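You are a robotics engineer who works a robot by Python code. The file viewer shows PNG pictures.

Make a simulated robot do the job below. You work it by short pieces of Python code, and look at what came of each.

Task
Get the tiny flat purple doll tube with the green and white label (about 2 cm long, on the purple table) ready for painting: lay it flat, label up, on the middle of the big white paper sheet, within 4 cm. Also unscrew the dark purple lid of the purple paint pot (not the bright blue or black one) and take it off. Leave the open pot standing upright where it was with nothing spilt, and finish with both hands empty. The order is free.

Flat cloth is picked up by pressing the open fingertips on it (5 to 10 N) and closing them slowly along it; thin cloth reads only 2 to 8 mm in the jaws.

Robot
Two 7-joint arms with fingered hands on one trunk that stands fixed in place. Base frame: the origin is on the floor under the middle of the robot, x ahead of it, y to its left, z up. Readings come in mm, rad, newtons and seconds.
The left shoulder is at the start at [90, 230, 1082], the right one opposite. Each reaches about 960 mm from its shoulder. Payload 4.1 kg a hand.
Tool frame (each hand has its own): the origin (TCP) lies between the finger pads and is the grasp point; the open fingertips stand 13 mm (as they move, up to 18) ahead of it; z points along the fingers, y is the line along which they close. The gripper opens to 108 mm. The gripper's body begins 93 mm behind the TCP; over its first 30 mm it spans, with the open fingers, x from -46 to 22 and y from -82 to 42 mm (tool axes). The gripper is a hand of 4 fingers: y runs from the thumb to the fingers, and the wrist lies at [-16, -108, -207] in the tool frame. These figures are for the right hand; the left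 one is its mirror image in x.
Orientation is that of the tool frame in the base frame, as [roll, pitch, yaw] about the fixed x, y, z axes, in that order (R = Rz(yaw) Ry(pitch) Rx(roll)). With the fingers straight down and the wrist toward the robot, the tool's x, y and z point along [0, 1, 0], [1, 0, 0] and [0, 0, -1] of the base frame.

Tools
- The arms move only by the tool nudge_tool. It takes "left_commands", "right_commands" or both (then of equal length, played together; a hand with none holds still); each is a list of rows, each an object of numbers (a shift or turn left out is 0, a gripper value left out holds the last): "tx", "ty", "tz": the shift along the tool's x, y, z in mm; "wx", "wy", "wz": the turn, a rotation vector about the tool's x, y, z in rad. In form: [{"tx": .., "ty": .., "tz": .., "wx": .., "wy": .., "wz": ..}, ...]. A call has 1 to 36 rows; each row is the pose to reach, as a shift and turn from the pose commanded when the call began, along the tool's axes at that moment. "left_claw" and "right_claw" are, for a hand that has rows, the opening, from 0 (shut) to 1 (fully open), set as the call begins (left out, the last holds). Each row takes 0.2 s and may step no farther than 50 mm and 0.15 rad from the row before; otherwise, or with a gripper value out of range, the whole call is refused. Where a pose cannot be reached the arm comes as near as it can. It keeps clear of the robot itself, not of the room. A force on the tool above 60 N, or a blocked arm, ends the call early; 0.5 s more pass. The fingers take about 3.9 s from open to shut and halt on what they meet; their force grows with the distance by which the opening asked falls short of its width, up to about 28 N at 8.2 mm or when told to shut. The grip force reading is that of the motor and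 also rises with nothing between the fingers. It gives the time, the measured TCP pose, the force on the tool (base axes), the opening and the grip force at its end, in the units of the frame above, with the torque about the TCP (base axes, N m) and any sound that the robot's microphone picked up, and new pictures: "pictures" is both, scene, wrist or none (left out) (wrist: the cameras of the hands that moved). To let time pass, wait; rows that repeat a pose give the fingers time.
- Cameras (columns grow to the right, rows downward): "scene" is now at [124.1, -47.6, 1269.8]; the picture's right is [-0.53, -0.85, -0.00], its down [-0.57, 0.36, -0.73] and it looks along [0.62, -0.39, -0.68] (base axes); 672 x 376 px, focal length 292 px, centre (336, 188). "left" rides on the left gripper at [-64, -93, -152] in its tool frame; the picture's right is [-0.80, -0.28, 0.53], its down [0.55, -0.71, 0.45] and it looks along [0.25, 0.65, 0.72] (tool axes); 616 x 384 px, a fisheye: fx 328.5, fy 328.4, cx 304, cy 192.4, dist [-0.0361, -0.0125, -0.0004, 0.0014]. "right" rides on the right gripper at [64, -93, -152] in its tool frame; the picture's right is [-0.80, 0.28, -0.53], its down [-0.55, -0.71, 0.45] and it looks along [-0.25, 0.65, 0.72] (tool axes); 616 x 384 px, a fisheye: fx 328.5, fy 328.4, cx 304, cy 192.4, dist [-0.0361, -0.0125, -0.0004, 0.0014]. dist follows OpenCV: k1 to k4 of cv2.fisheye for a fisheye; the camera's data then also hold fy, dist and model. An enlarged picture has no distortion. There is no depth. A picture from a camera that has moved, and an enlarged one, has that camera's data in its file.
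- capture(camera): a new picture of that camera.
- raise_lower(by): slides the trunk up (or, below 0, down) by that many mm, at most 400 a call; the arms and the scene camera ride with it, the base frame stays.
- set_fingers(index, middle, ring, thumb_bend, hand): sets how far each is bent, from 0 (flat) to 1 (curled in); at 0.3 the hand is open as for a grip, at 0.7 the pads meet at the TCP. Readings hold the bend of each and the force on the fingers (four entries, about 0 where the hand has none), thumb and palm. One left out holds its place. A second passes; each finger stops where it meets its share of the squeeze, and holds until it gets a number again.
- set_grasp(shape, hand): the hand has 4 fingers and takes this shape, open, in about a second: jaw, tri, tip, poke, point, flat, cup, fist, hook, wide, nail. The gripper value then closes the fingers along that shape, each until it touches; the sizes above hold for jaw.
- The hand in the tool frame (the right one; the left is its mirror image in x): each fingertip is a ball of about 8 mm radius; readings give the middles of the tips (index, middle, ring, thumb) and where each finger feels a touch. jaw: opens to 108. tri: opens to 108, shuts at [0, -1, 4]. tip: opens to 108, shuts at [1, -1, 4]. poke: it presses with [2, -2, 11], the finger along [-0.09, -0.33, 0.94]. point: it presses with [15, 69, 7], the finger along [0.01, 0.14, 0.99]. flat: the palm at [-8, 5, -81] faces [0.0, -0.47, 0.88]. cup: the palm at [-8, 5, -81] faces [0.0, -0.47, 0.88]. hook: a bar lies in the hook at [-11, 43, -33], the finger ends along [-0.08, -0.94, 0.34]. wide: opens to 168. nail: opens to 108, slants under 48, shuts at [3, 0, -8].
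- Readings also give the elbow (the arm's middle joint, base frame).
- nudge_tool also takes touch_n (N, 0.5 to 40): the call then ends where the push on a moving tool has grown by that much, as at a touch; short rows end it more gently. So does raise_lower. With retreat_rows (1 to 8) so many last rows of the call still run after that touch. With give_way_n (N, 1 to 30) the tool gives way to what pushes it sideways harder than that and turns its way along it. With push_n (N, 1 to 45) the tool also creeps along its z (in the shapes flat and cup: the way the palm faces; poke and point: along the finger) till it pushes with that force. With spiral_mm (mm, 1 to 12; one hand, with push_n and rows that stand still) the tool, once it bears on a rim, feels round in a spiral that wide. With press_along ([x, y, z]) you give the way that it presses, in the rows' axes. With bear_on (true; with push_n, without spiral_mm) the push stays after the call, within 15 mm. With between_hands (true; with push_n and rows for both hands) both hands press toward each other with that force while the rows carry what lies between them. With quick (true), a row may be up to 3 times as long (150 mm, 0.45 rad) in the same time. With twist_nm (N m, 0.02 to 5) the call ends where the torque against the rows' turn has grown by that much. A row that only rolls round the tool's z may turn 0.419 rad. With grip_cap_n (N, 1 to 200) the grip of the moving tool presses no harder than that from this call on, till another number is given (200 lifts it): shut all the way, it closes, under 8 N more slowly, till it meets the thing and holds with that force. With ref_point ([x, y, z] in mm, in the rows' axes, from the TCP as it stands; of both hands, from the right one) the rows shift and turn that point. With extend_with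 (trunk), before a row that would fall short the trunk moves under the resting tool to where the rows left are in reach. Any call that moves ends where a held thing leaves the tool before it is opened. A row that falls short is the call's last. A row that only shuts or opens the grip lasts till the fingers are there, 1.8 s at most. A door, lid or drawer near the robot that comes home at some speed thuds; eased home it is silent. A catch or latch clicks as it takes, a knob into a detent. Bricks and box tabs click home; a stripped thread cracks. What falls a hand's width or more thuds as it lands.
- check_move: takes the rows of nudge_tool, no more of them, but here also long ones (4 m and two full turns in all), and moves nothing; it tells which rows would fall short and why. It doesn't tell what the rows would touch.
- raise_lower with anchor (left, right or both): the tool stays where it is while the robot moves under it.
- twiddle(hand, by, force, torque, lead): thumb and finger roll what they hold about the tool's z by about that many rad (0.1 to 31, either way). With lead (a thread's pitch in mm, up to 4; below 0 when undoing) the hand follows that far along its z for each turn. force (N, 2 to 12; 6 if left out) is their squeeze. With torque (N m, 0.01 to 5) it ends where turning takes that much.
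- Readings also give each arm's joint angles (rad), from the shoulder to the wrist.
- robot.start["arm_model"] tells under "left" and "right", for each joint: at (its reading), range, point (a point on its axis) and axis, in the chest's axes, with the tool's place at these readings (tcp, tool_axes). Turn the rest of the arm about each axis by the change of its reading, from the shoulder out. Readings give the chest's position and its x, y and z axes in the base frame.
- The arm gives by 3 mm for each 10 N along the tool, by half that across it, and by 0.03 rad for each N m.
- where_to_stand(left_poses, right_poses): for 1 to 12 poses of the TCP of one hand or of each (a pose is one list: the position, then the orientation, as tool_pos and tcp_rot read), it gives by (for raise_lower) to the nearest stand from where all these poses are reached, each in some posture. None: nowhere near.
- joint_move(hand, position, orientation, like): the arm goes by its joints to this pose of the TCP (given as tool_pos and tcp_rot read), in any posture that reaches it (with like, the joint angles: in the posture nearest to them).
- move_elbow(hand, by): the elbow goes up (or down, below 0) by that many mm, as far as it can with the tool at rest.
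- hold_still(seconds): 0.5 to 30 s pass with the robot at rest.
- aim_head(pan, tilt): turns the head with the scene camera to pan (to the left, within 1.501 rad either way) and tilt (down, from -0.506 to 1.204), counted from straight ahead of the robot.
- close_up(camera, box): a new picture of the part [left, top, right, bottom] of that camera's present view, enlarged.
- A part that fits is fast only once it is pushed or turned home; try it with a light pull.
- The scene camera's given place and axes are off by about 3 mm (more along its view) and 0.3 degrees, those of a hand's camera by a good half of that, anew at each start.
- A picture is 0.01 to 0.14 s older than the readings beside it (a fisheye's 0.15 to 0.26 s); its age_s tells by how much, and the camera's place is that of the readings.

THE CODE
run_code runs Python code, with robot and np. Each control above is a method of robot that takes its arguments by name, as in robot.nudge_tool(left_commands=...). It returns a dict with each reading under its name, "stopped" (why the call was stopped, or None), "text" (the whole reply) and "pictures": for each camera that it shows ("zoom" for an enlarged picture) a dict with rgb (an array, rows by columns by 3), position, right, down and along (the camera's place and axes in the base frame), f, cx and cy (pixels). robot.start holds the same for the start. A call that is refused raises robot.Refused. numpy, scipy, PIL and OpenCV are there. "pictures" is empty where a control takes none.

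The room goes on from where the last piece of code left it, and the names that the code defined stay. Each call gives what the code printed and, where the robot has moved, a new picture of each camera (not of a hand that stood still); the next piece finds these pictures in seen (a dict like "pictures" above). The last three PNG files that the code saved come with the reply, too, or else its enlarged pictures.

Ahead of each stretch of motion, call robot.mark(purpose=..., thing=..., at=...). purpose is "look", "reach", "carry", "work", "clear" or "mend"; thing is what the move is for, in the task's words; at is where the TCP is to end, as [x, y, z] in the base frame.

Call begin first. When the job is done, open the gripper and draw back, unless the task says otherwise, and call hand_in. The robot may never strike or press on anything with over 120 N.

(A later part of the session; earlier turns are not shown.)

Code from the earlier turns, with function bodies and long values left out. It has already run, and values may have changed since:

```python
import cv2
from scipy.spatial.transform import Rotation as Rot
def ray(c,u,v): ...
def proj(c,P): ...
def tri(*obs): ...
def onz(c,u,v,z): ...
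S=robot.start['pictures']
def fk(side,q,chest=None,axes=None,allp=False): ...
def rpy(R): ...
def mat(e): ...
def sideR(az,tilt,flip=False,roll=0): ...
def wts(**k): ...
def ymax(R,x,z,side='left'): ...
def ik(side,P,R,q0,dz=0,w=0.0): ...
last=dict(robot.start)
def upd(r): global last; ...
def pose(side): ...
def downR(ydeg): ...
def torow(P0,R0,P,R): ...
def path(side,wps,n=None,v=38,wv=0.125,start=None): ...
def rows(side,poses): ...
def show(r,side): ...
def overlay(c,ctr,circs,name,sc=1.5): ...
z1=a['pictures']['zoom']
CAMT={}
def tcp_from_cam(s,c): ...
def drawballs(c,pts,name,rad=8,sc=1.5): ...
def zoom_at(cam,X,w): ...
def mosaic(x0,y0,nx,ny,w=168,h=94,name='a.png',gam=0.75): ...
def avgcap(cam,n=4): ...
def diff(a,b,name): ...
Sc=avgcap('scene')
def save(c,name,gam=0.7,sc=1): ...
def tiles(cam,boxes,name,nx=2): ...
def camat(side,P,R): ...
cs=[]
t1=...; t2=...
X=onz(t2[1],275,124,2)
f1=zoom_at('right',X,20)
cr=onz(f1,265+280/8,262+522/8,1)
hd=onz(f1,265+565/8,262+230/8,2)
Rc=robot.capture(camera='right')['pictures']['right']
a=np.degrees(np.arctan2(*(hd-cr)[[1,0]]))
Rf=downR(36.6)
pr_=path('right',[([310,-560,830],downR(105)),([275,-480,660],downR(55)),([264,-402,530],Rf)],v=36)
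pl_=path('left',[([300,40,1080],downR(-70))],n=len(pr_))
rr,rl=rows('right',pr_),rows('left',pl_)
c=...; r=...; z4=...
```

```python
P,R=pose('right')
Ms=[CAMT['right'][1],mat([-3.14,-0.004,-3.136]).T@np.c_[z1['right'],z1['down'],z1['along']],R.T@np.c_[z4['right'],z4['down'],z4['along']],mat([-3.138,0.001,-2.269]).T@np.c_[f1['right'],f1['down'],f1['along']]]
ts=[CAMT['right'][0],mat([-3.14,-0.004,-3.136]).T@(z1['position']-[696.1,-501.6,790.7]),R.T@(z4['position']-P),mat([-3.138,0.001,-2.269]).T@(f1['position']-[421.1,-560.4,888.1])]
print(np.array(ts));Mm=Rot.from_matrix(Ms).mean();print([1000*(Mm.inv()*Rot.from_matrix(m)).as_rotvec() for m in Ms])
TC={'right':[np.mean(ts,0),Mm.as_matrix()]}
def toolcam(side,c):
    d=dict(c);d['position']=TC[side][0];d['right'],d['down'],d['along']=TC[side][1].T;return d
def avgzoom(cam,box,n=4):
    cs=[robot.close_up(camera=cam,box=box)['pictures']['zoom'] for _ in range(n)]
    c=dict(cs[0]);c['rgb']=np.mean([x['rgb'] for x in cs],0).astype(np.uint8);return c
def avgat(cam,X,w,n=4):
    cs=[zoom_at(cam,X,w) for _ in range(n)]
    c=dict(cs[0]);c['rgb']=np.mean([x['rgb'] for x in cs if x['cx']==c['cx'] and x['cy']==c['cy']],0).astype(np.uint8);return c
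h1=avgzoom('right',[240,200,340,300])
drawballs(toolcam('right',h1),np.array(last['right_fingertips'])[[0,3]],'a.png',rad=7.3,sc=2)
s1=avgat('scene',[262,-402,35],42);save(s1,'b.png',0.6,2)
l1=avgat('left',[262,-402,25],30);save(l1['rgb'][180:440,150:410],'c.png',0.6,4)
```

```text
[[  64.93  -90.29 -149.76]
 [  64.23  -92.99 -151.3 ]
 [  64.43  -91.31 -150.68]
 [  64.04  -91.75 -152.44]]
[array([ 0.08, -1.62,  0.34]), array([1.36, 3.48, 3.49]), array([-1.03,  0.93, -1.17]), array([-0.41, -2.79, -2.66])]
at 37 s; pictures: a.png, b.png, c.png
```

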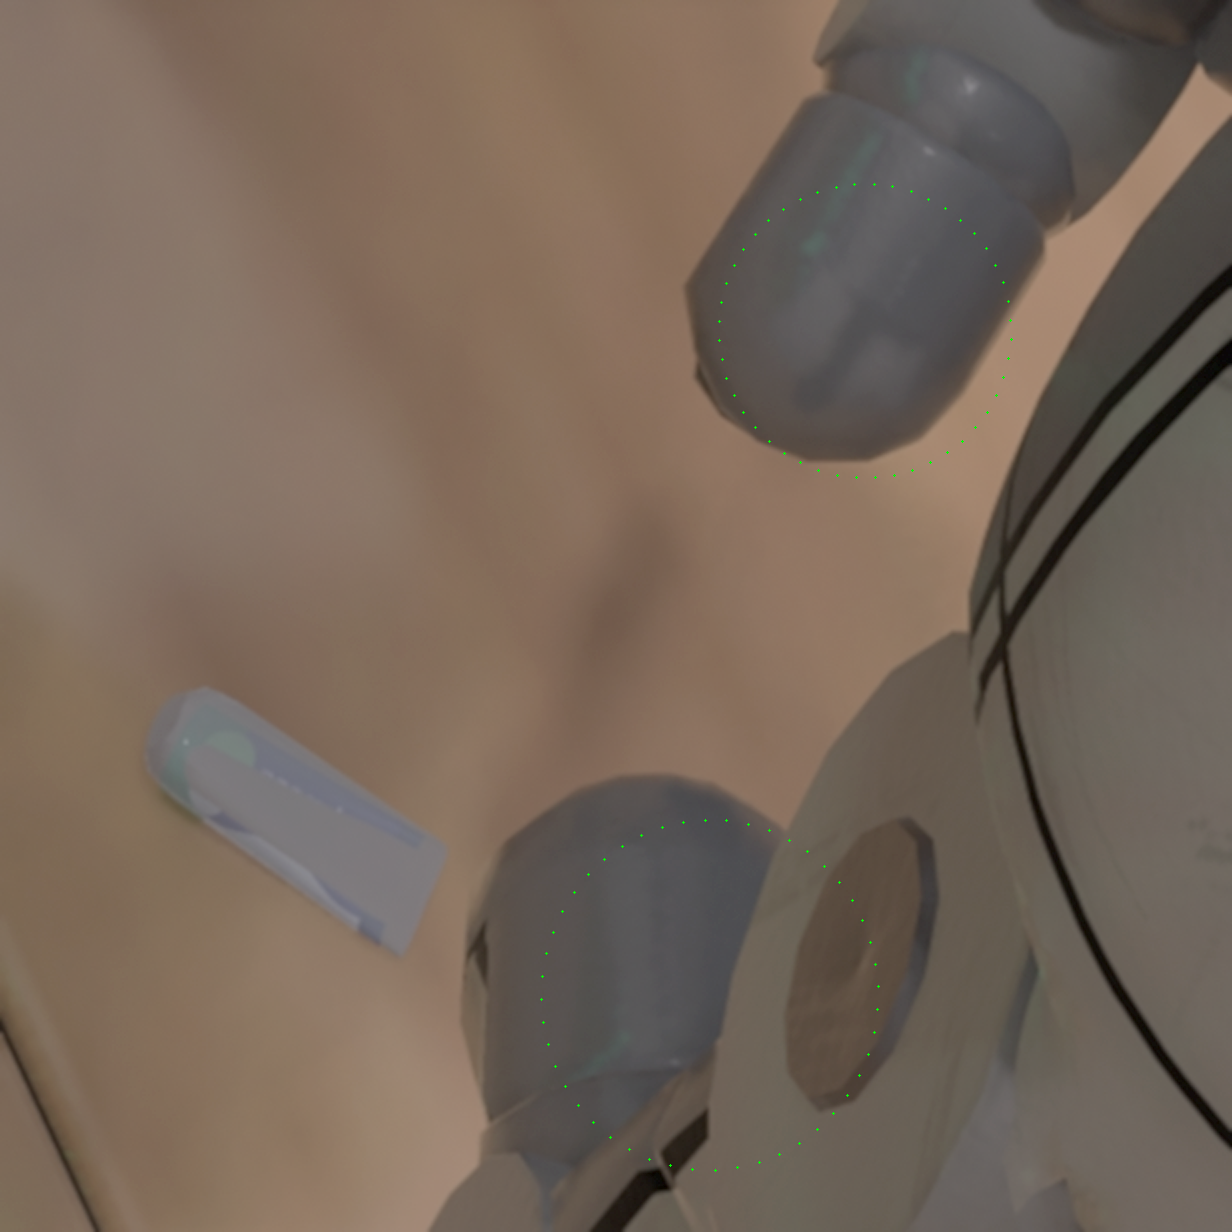

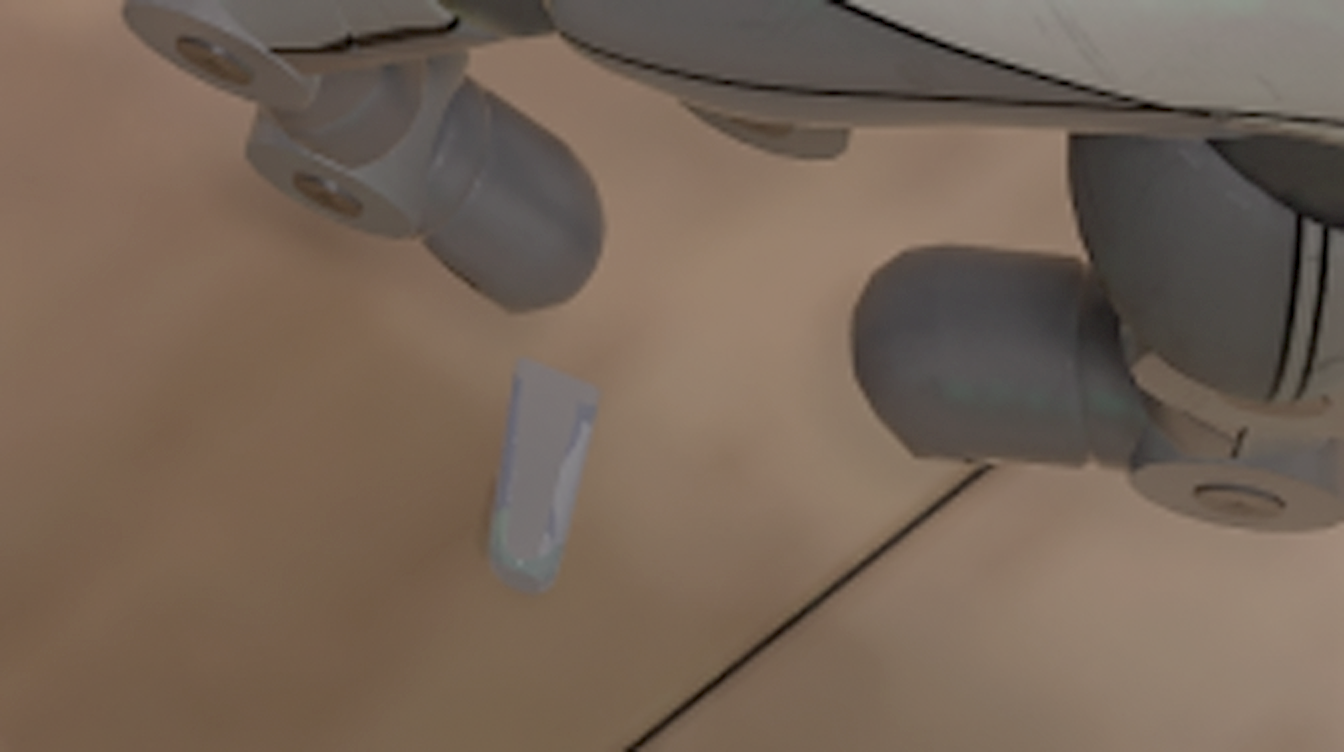

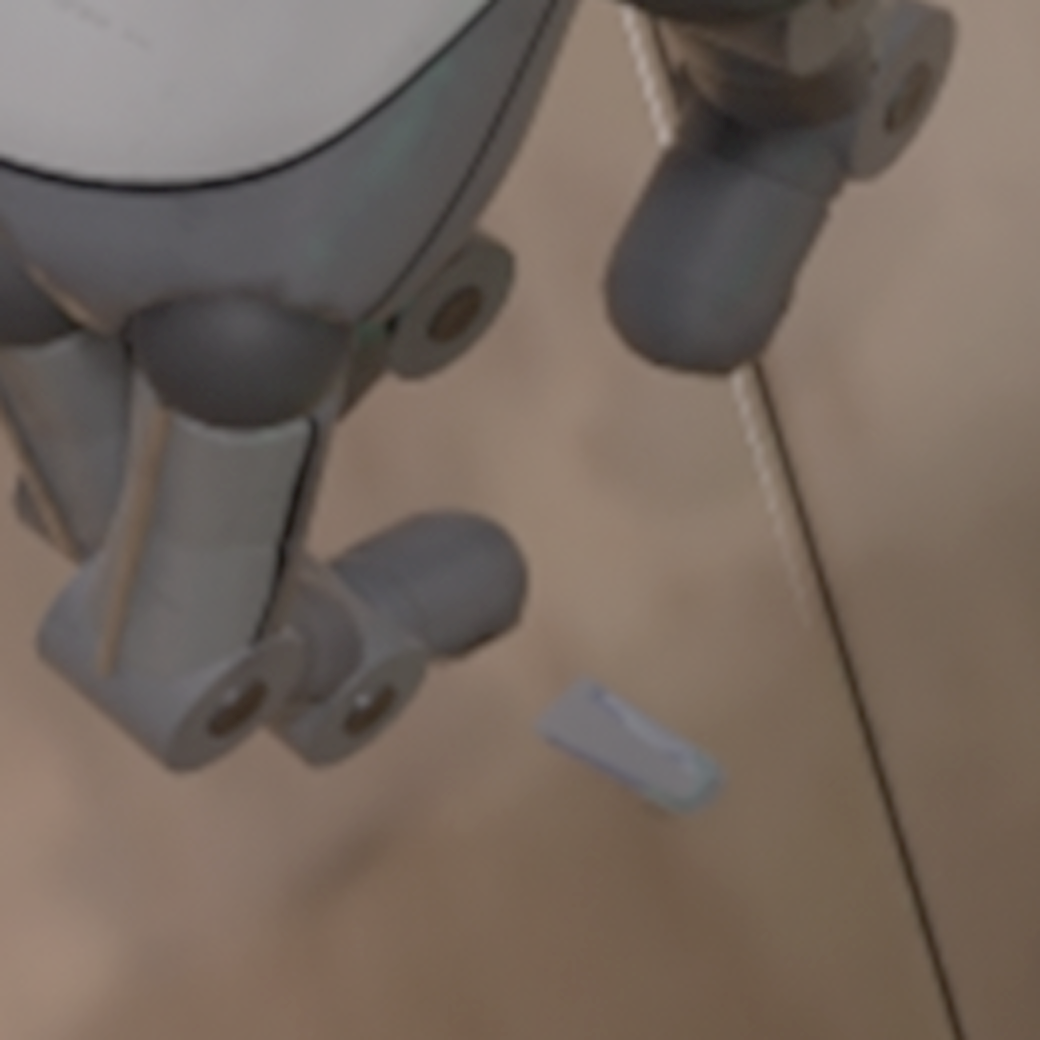

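```python
H=lambda u,v:(h1,u/2,v/2);Sx=lambda u,v:(s1,u/2,v/2);Lx=lambda u,v:(l1,150+u/4,180+v/4)
A=tri(H(447,852),Sx(518,360),Lx(535,731));B=tri(H(402,955),Sx(601,386),Lx(588,678));Hd=tri(H(155,730),Sx(521,594),Lx(716,797))
print(A,B,Hd)
def plane(o1,o2):
    p,d1=ray(*o1);_,d2=ray(*o2);n=np.cross(d1,d2);return p,n/np.linalg.norm(n)
def hit(o,pl):
    p,d=ray(*o);return p+d*((pl[0]-p)@pl[1])/(d@pl[1])
ph=plane(H(0,1020),H(103,1232))
print('seam hand/scene',hit(Sx(990,465),ph),hit(Sx(628,752),ph))
print('hand/scene',tri(H(447,852),Sx(518,360)),tri(H(402,955),Sx(601,386)),tri(H(155,730),Sx(521,594)))
print('seam hand/left',hit(Lx(757,360),ph),hit(Lx(868,715),ph))
print('hand/left',tri(H(447,852),Lx(535,731)),tri(H(402,955),Lx(588,678)),tri(H(155,730),Lx(716,797)))
print('tips',tri(H(835,305),Sx(528,232),Lx(462,580)),tri(H(660,965),Sx(945,345),Lx(690,290)),np.array(last['right_fingertips'])[[0,3]]@R.T+P)
a=np.degrees(np.arctan2(*(Hd[0]-(A[0]+B[0])/2)[[1,0]]));print('axis',a)
def lean(R,deg): return R@Rot.from_rotvec([0,np.radians(deg),0]).as_matrix()
for yd in (a-90,a+90):
  for ln in (10,35):
    Rg=lean(downR(yd),ln)
    print(yd,ln,'wrist',X+Rg@[-16,-108,-207],'cam',X+Rg@[64,-93,-152])
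    print(robot.check_move(right_commands=rows('right',[([264,-402,50],downR((36+yd)/2)),([264,-402,30],Rg),([264,-402,-8],Rg)]))['text'].split('\n')[0])
```

```text
(array([ 278.16, -401.89,   -5.52]), array([0.84, 3.82, 3.14])) (array([ 272.07, -406.25,   -5.1 ]), array([1.05, 4.28, 3.36])) (array([ 263.04, -387.81,   -3.72]), array([0.91, 3.64, 2.82]))
seam hand/scene [ 249.96 -438.25   -9.63] [ 250.21 -393.67  -11.66]
hand/scene (array([ 277.35, -402.53,   -1.37]), array([2.03, 2.03])) (array([ 271.2 , -406.84,   -0.44]), array([2.37, 2.37])) (array([ 261.94, -388.43,    1.03]), array([1.86, 1.86]))
seam hand/left [ 247.29 -433.03   -4.2 ] [ 246.84 -389.84   -4.73]
hand/left (array([ 277.93, -400.27,   -6.82]), array([1.22, 1.22])) (array([ 271.75, -404.46,   -6.53]), array([1.2, 1.2])) (array([ 263.03, -386.29,   -5.4 ]), array([0.87, 0.87]))
tips (array([ 276.1 , -387.55,   52.76]), array([0.67, 3.64, 3.25])) (array([ 249.56, -411.98,   52.2 ]), array([1.1 , 3.89, 2.9 ])) [[ 275.05 -388.87   55.47]
 [ 246.88 -412.64   58.23]]
axis 126.60441616451281
36.60441616451281 10 wrist [ 209.83 -508.16  203.08] cam [ 169.19 -428.3   162.8 ]
every row is in reach
36.60441616451281 35 wrist [ 257.61 -572.49  162.39] cam [ 211.76 -485.61  163.22]
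every row is in reach
216.60441616451283 10 wrist [ 321.57 -296.35  203.08] cam [ 362.2  -376.21  162.8 ]
every row is in reach
216.60441616451283 35 wrist [ 273.78 -232.02  162.39] cam [ 319.63 -318.9   163.22]
every row is in reach
at 37 s; pictures: scene
```

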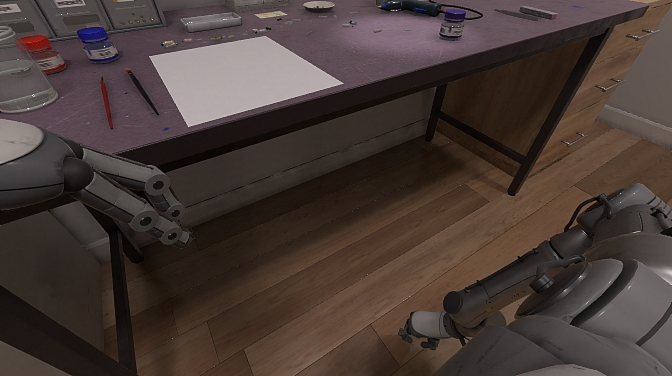

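```python
TC['right'][0]=np.mean(ts,0)+2.0*TC['right'][1][:,0]+1.4*TC['right'][1][:,1]
def basecam(side,c):
    P,R=pose(side);d=dict(c);d['position']=P+R@TC[side][0];d['right'],d['down'],d['along']=(R@TC[side][1]).T;return d
hb=basecam('right',h1);zf=-1
a_,b_,hd=onz(hb,447/2,852/2,zf+.7),onz(hb,402/2,955/2,zf+.3),onz(hb,155/2,730/2,zf+2.1)
cr=(a_+b_)/2;ax=(hd-cr);ax[2]=0;print(a_,b_,hd,np.linalg.norm(ax));ax/=np.linalg.norm(ax)
a=np.degrees(np.arctan2(ax[1],ax[0]));print(a)
Rg=lean(downR(a-90),10)
pin=cr+ax*12.5;pin[2]=zf+1.5
T=pin-Rg@[-1.7,0.6,-0.8];print(T)
pp=path('right',[(T+[0,0,8],Rg)],v=12,wv=0.06)
r=upd(robot.nudge_tool(right_commands=rows('right',pp+pp[-1:]),right_claw=14/108));show(r,'right')
BOX=[250,210,340,300]
h2=avgzoom('right',BOX);save(h2,'a.png',0.6,2)
s2=avgat('scene',T,42);save(s2,'b.png',0.6,2)
l2=avgat('left',T+[0,0,10],30);save(l2['rgb'][180:440,180:440],'c.png',0.6,4)
```

```text
[ 276.17 -403.1    -0.3 ] [ 270.54 -407.17   -0.7 ] [ 261.41 -389.24    1.1 ] 19.884234874303473
126.93988919108051
[ 264.28 -394.05    0.01]
t 38.1 stopped None
  right_tool_pos [266.4, -394.4, 8.6]
  right_tcp_rot [-3.136, -0.181, 2.214]
  right_contact_force [0.1, 0.8, -0.1]
  right_torque [0.03, 0.02, 0.02]
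  right_width 15.6
  right_gripper_force 0.0
  right_shape nail
  right_bend [0.71, 0.93, 0.95, 0.3]
  right_finger forces [0.0, 0.0, 0.0, 0.0, 0.1, 0.0]
  right_fingertips [[2.6, 15.9, -6.9], [-9.5, -4.0, -51.0], [-27.2, -7.6, -59.3], [1.0, -16.2, -9.5]]
  right_joint angles [0.023, 1.126, -1.117, 1.614, 2.131, -0.073, -1.204]
  right_elbow [91.9, -570.3, 523.2]
  right joints allow a turn about the tool's z of [0.873, -4.887]
  chest position [1.3, -1.0, 714.1]
at 38 s; pictures: scene, right, a.png, b.png, c.png
```

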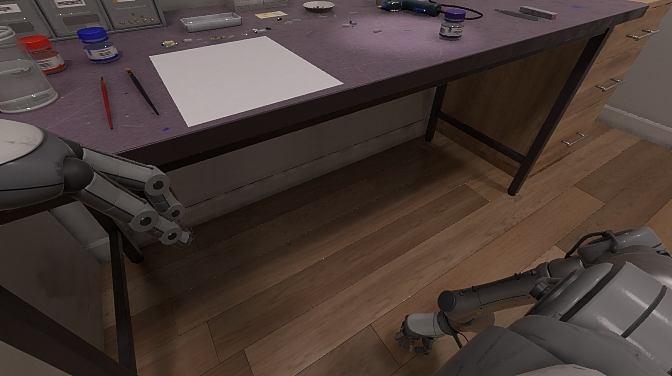

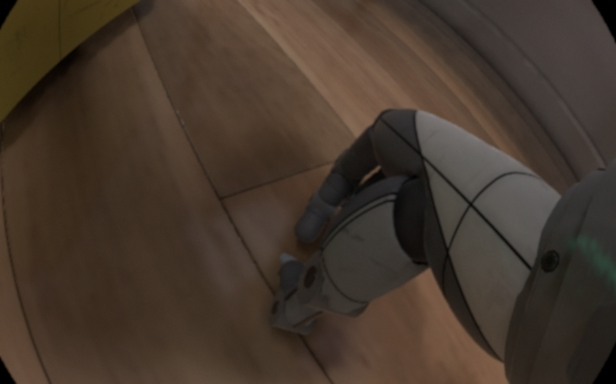

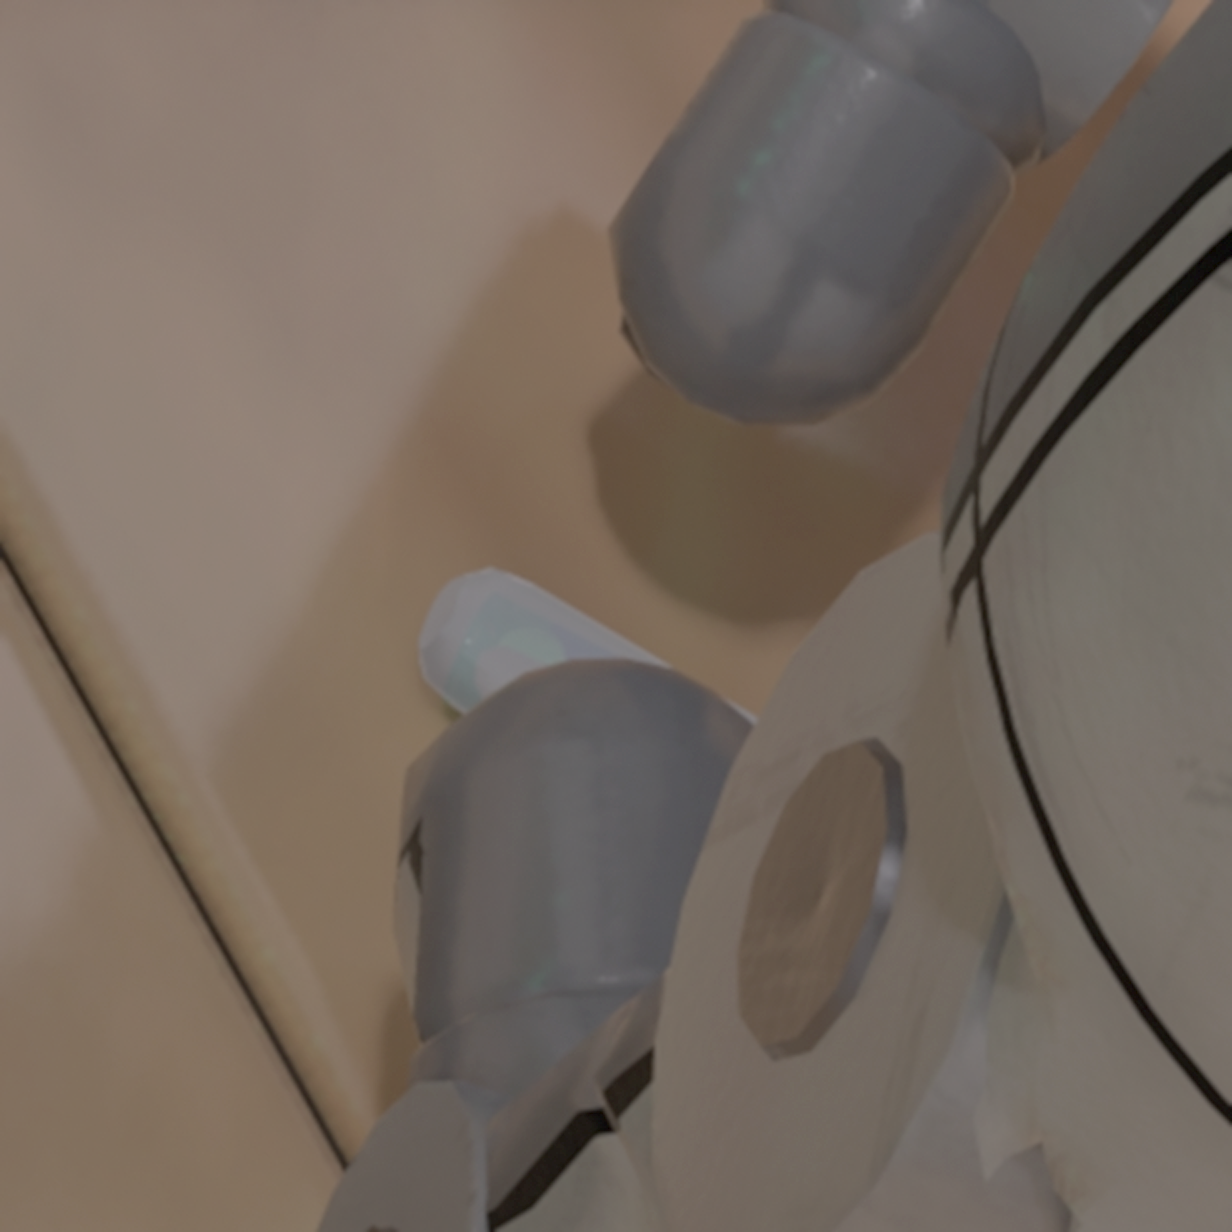

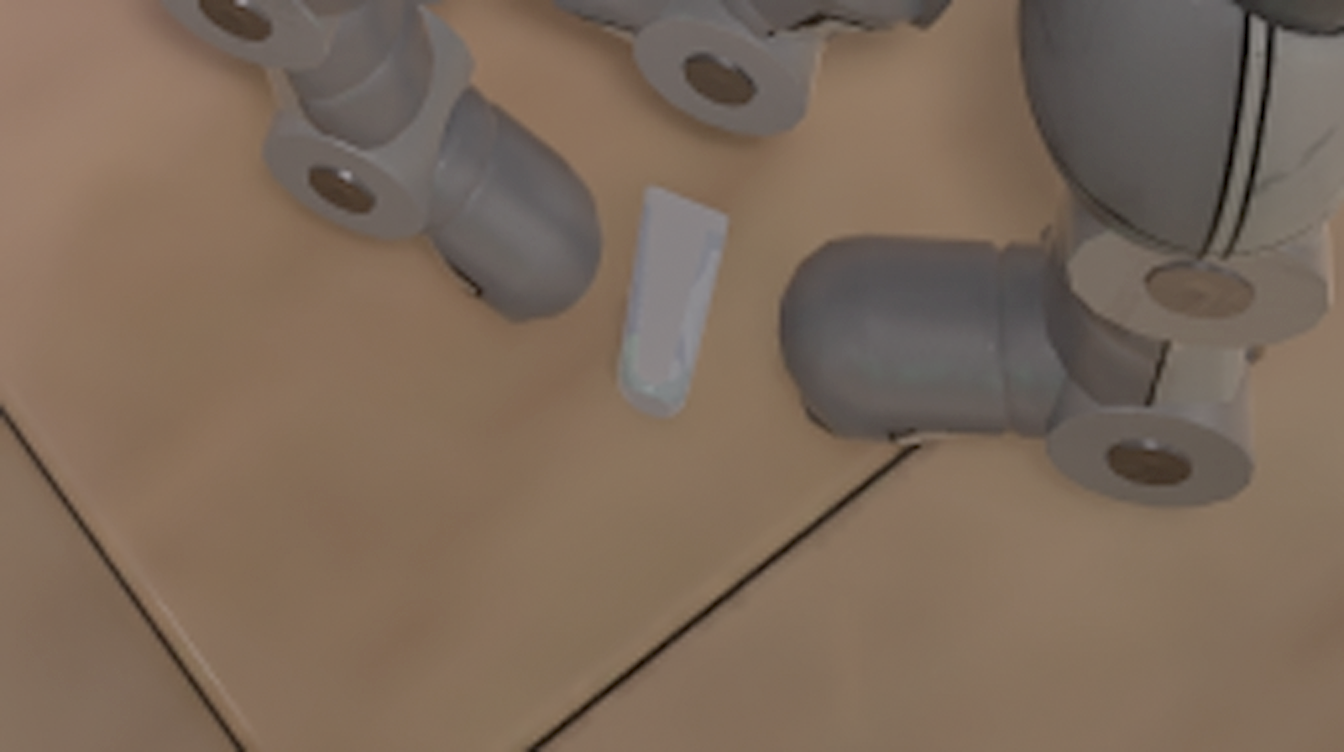

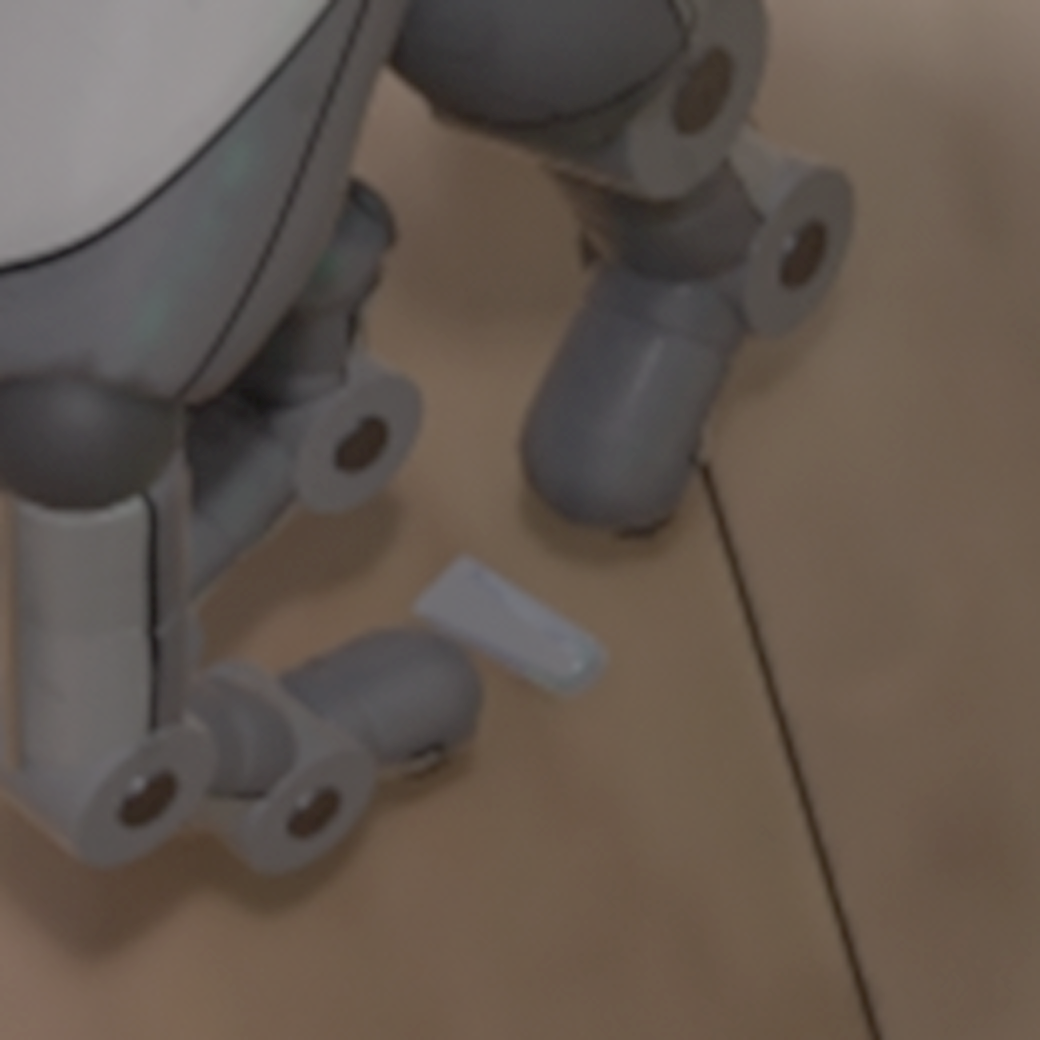

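```python
hb=basecam('right',h2)
hd2=onz(hb,432/2,622/2,zf+2.1);print(hd2,hd)
P,R=pose('right')
pin=hd2-ax*7.4;pin[2]=zf+1.5
T=pin-R@[-1.7,0.6,-0.8];d=T-P;print(d)
d[2]=0
if np.linalg.norm(d)<4:
    ps_=[(P+d*0.6-[0,0,1.5],R),(P+d-[0,0,3.5],R)]+[(P+d-[0,0,h],R) for h in np.arange(5,16,1.)]
    r=upd(robot.nudge_tool(right_commands=rows('right',ps_),touch_n=2.2));show(r,'right')
def look3(T):
    global h2,s2,l2
    h2=avgzoom('right',BOX);save(h2,'a.png',0.6,1.5)
    s2=avgat('scene',T,42);save(s2,'b.png',0.6,1.5)
    l2=avgat('left',T+[0,0,10],30);save(l2['rgb'][208:408,208:408],'c.png',0.6,4)
look3(T)
```

```text
[ 262.71 -388.91    1.1 ] [ 261.41 -389.24    1.1 ]
[-0.81  0.66 -8.58]
t 40.1 stopped stopped in row 8 (right hand): the force on the tool changed by as much as was asked; the commanded pose now lies on the row's line, as far along as the tool got
  right_tool_pos [264.9, -391.7, 0.3]
  right_tcp_rot [-3.138, -0.178, 2.216]
  right_contact_force [0.6, 1.0, 1.3]
  right_torque [-0.04, 0.01, -0.02]
  right_width 14.9
  right_gripper_force 0.2
  right_shape nail
  right_bend [0.71, 0.93, 0.95, 0.3]
  right_finger forces [1.1, 0.0, 0.1, 0.0, 0.0, 0.0]
  right_fingertips [[2.6, 15.9, -6.9], [-9.5, -4.0, -51.0], [-27.2, -7.6, -59.3], [1.0, -16.2, -9.5]]
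  right_touch [[-3.1, 12.6, -0.3], None, None, None]
  right_joint angles [0.009, 1.103, -1.096, 1.592, 2.117, -0.086, -1.21]
  right_elbow [86.3, -567.3, 516.3]
  right joints allow a turn about the tool's z of [0.873, -4.887]
  chest position [1.3, -0.9, 714.0]
  stopped in row 8 (right hand) the force on the tool changed by as much as was asked; the commanded pose now lies on the row's line, as far along as the tool got
at 40 s; pictures: scene, right, a.png, b.png, c.png
```

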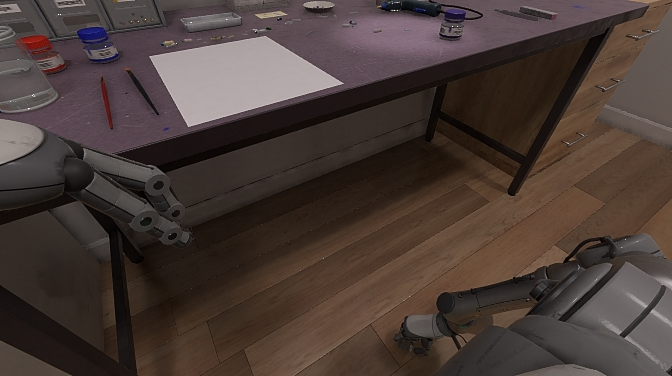

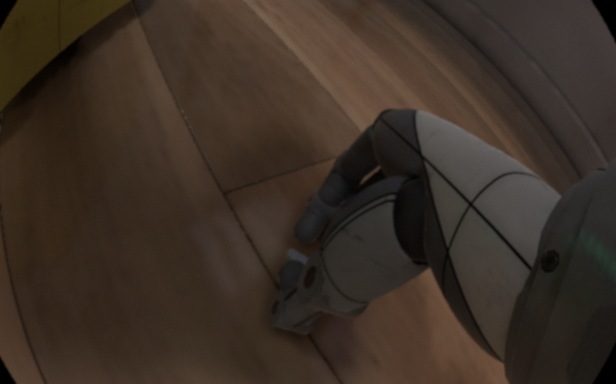

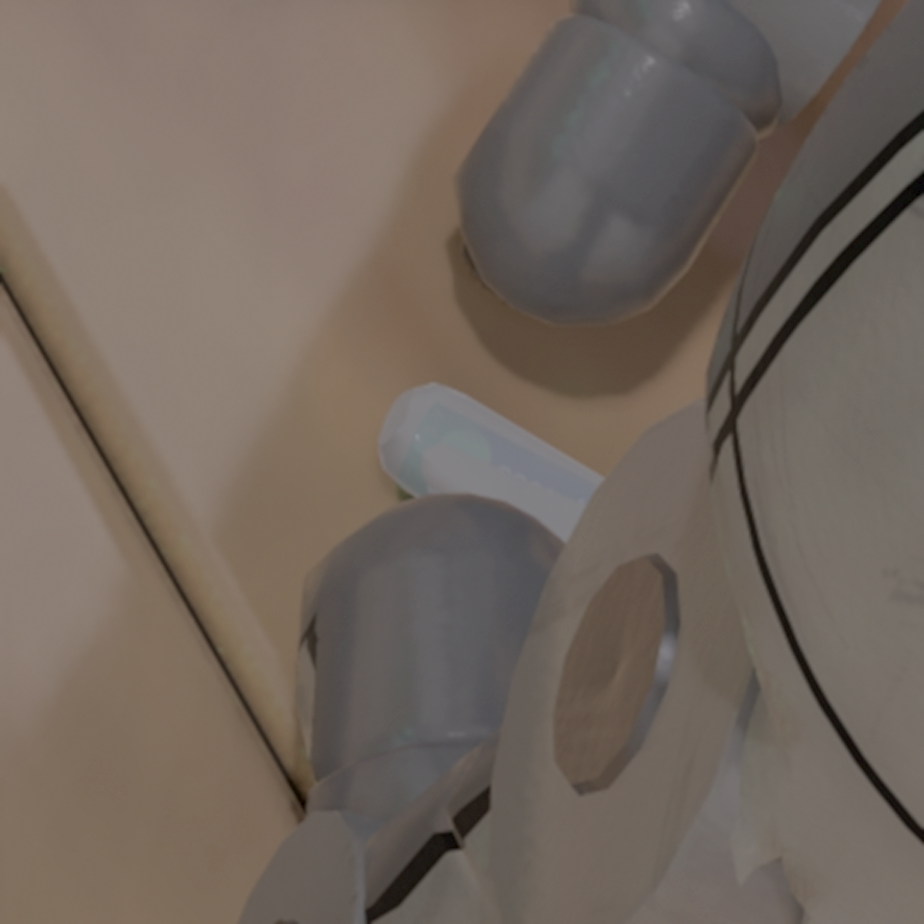

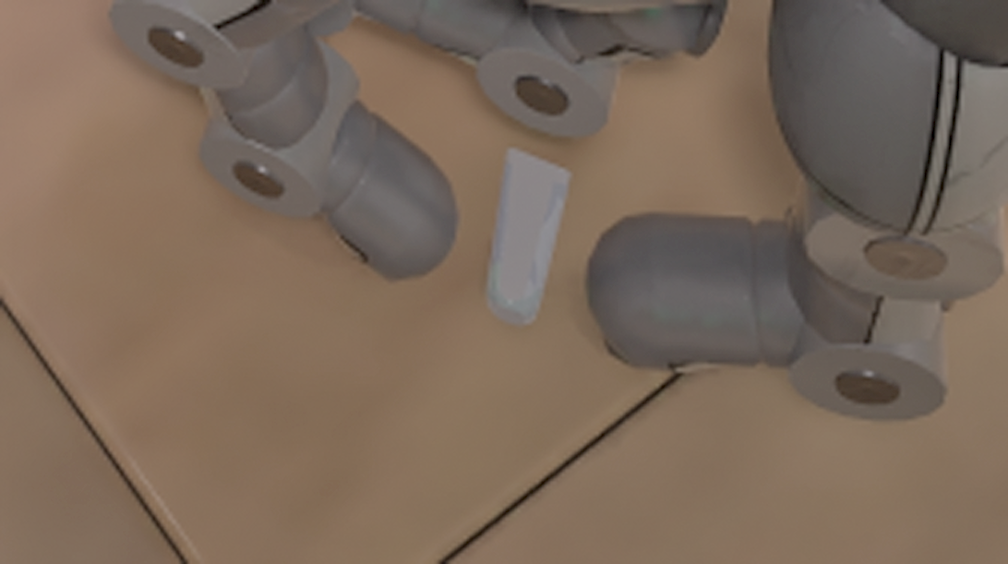

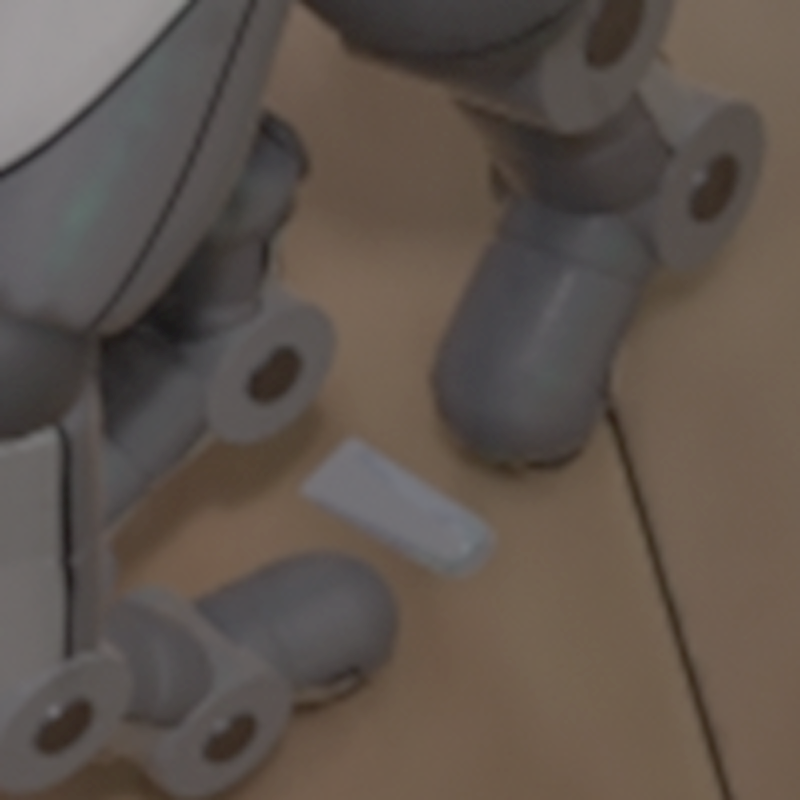

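```python
P,R=pose('right');hb=basecam('right',h2)
zf=(P+R@[-2.7,12.3,0.2])[2];print(zf)
hd2=onz(hb,390/1.5,420/1.5,zf+2.1);print(hd2,R.T@(hd2-P),R.T@(hd2-ax*20-[0,0,1.6]-P))
```

```text
-0.41839615532487223
[ 261.64 -387.31    1.68] [ 5.63  0.03 -0.39] [-14.34   0.02  -2.36]
at 40 s; pictures: none, as the robot has not moved
```

```python
def brief(r,side='right'):
    print('t',r.get('t'),r.get('stopped'),r.get('heard',''),{k[len(side)+1:]:r[k] for k in r if k.startswith(side+'_') and k[len(side)+1:] in('tool_pos','mean force','width','gripper_force','finger forces','touch')},np.array(r[side+'_fingertips'])[[0,3]].tolist())
r=upd(robot.nudge_tool(right_commands=[{'tz':0}]*3,push_n=3));brief(r)
r=upd(robot.nudge_tool(right_commands=[{'tz':0}]*6,push_n=3,grip_cap_n=2.5,right_claw=0));brief(r)
look3(T)
```

```text
t 41.0 None  {'tool_pos': [263.9, -392.8, 0.8], 'mean force': [1.18, 0.72, 2.15], 'width': 14.0, 'gripper_force': 0.1, 'finger forces': [2.5, 0.0, 0.0, 0.0, 0.0, 0.0], 'touch': [[-2.8, 11.1, -0.2], None, None, None]} [[1.8, 14.8, -7.0], [1.0, -16.2, -9.5]]
t 43.1 None  {'tool_pos': [264.9, -393.3, -0.6], 'mean force': [0.17, 0.15, 2.38], 'width': 1.0, 'gripper_force': 2.4, 'finger forces': [3.8, 0.0, 0.0, 0.0, 2.5, 0.0], 'touch': [[0.7, 3.0, -2.8], None, None, [1.3, -3.1, -2.0]]} [[2.8, 6.6, -7.1], [1.6, -9.4, -8.9]]
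at 43 s; pictures: scene, right, a.png, b.png, c.png
```

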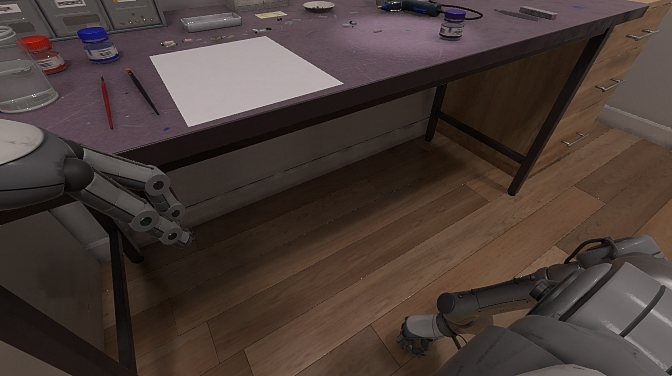

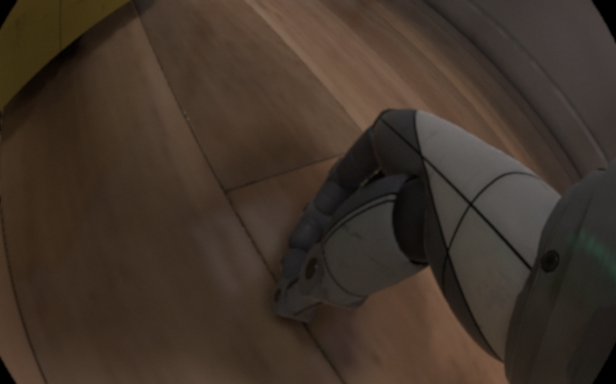

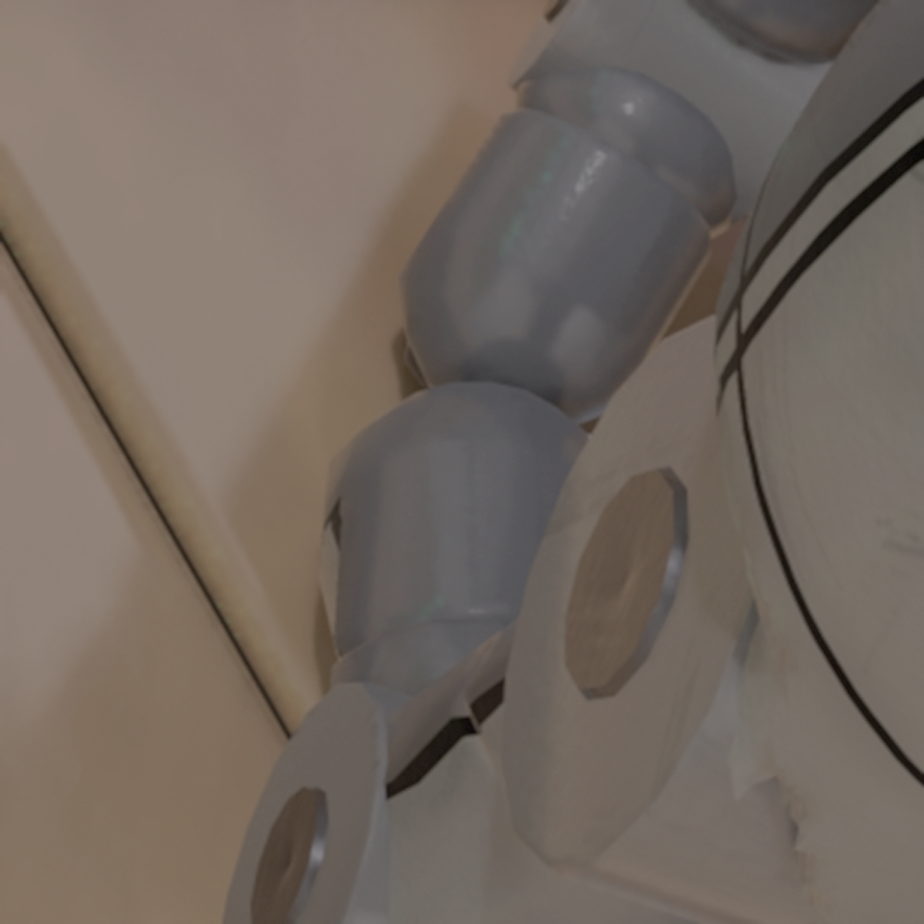

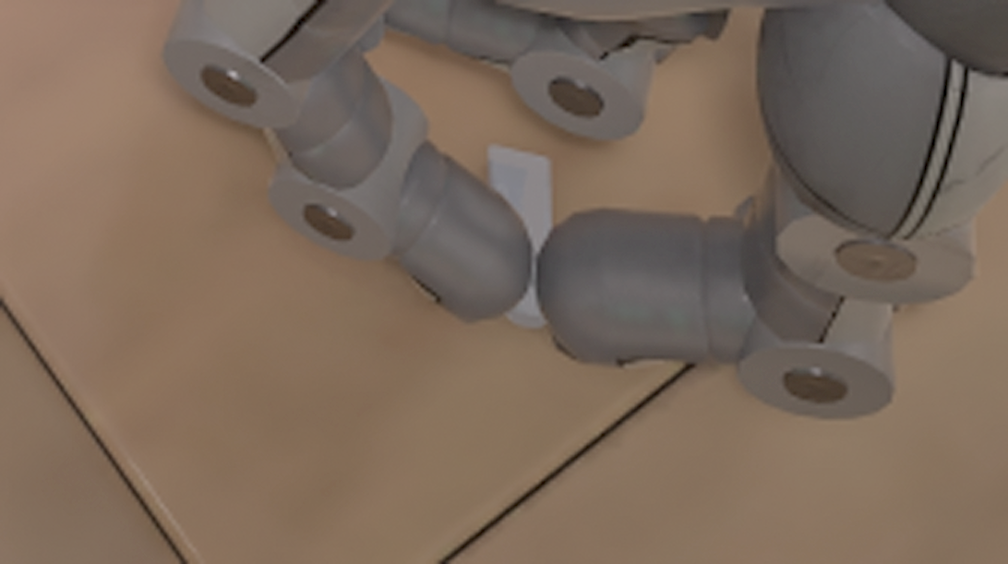

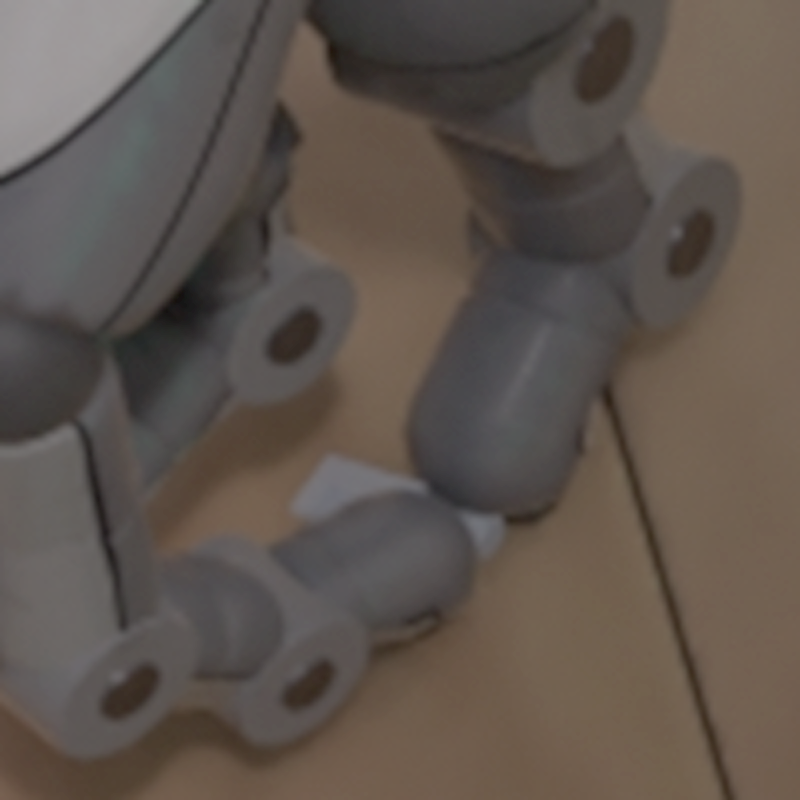

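```python
P,R=pose('right');Pfloor=P.copy()
r=upd(robot.nudge_tool(right_commands=rows('right',[(P+[0,0,h],R) for h in (1.5,3.5,6,7)])));brief(r)
def crops(T):
    s=avgat('scene',T,42);l=avgat('left',T,30);out=[]
    for c,w in ((s,110),(l,60)):
        u,v=np.array(c['rgb'].shape[1::-1])//2
        out.append(cv2.resize(c['rgb'][v-w:v+w,u-w:u+w],(600,600),interpolation=cv2.INTER_CUBIC))
    return np.hstack(out)
c1=crops(P+[0,0,7])
r=upd(robot.hold_still(seconds=4));brief(r)
c2=crops(P+[0,0,7])
save(np.vstack([c1,c2]),'a.png',0.6)
```

```text
t 44.1 None  {'tool_pos': [264.7, -393.2, 5.6], 'width': 0.7, 'gripper_force': 2.5, 'finger forces': [1.9, 0.0, 0.0, 0.0, 1.6, 0.0], 'touch': [[0.8, 2.7, -2.4], None, None, [-0.3, -3.6, -0.9]]} [[3.4, 7.5, -7.0], [1.6, -9.4, -8.9]]
t 48.1 None  {'tool_pos': [265.2, -393.2, 5.6], 'mean force': [0.01, 0.1, -0.02], 'width': 0.7, 'gripper_force': 2.6, 'finger forces': [1.9, 0.0, 0.0, 0.0, 1.7, 0.0], 'touch': [[1.0, 2.7, -2.6], None, None, [-0.4, -3.8, -1.6]]} [[3.4, 7.5, -7.0], [1.6, -9.4, -8.9]]
at 48 s; pictures: scene, right, a.png
```

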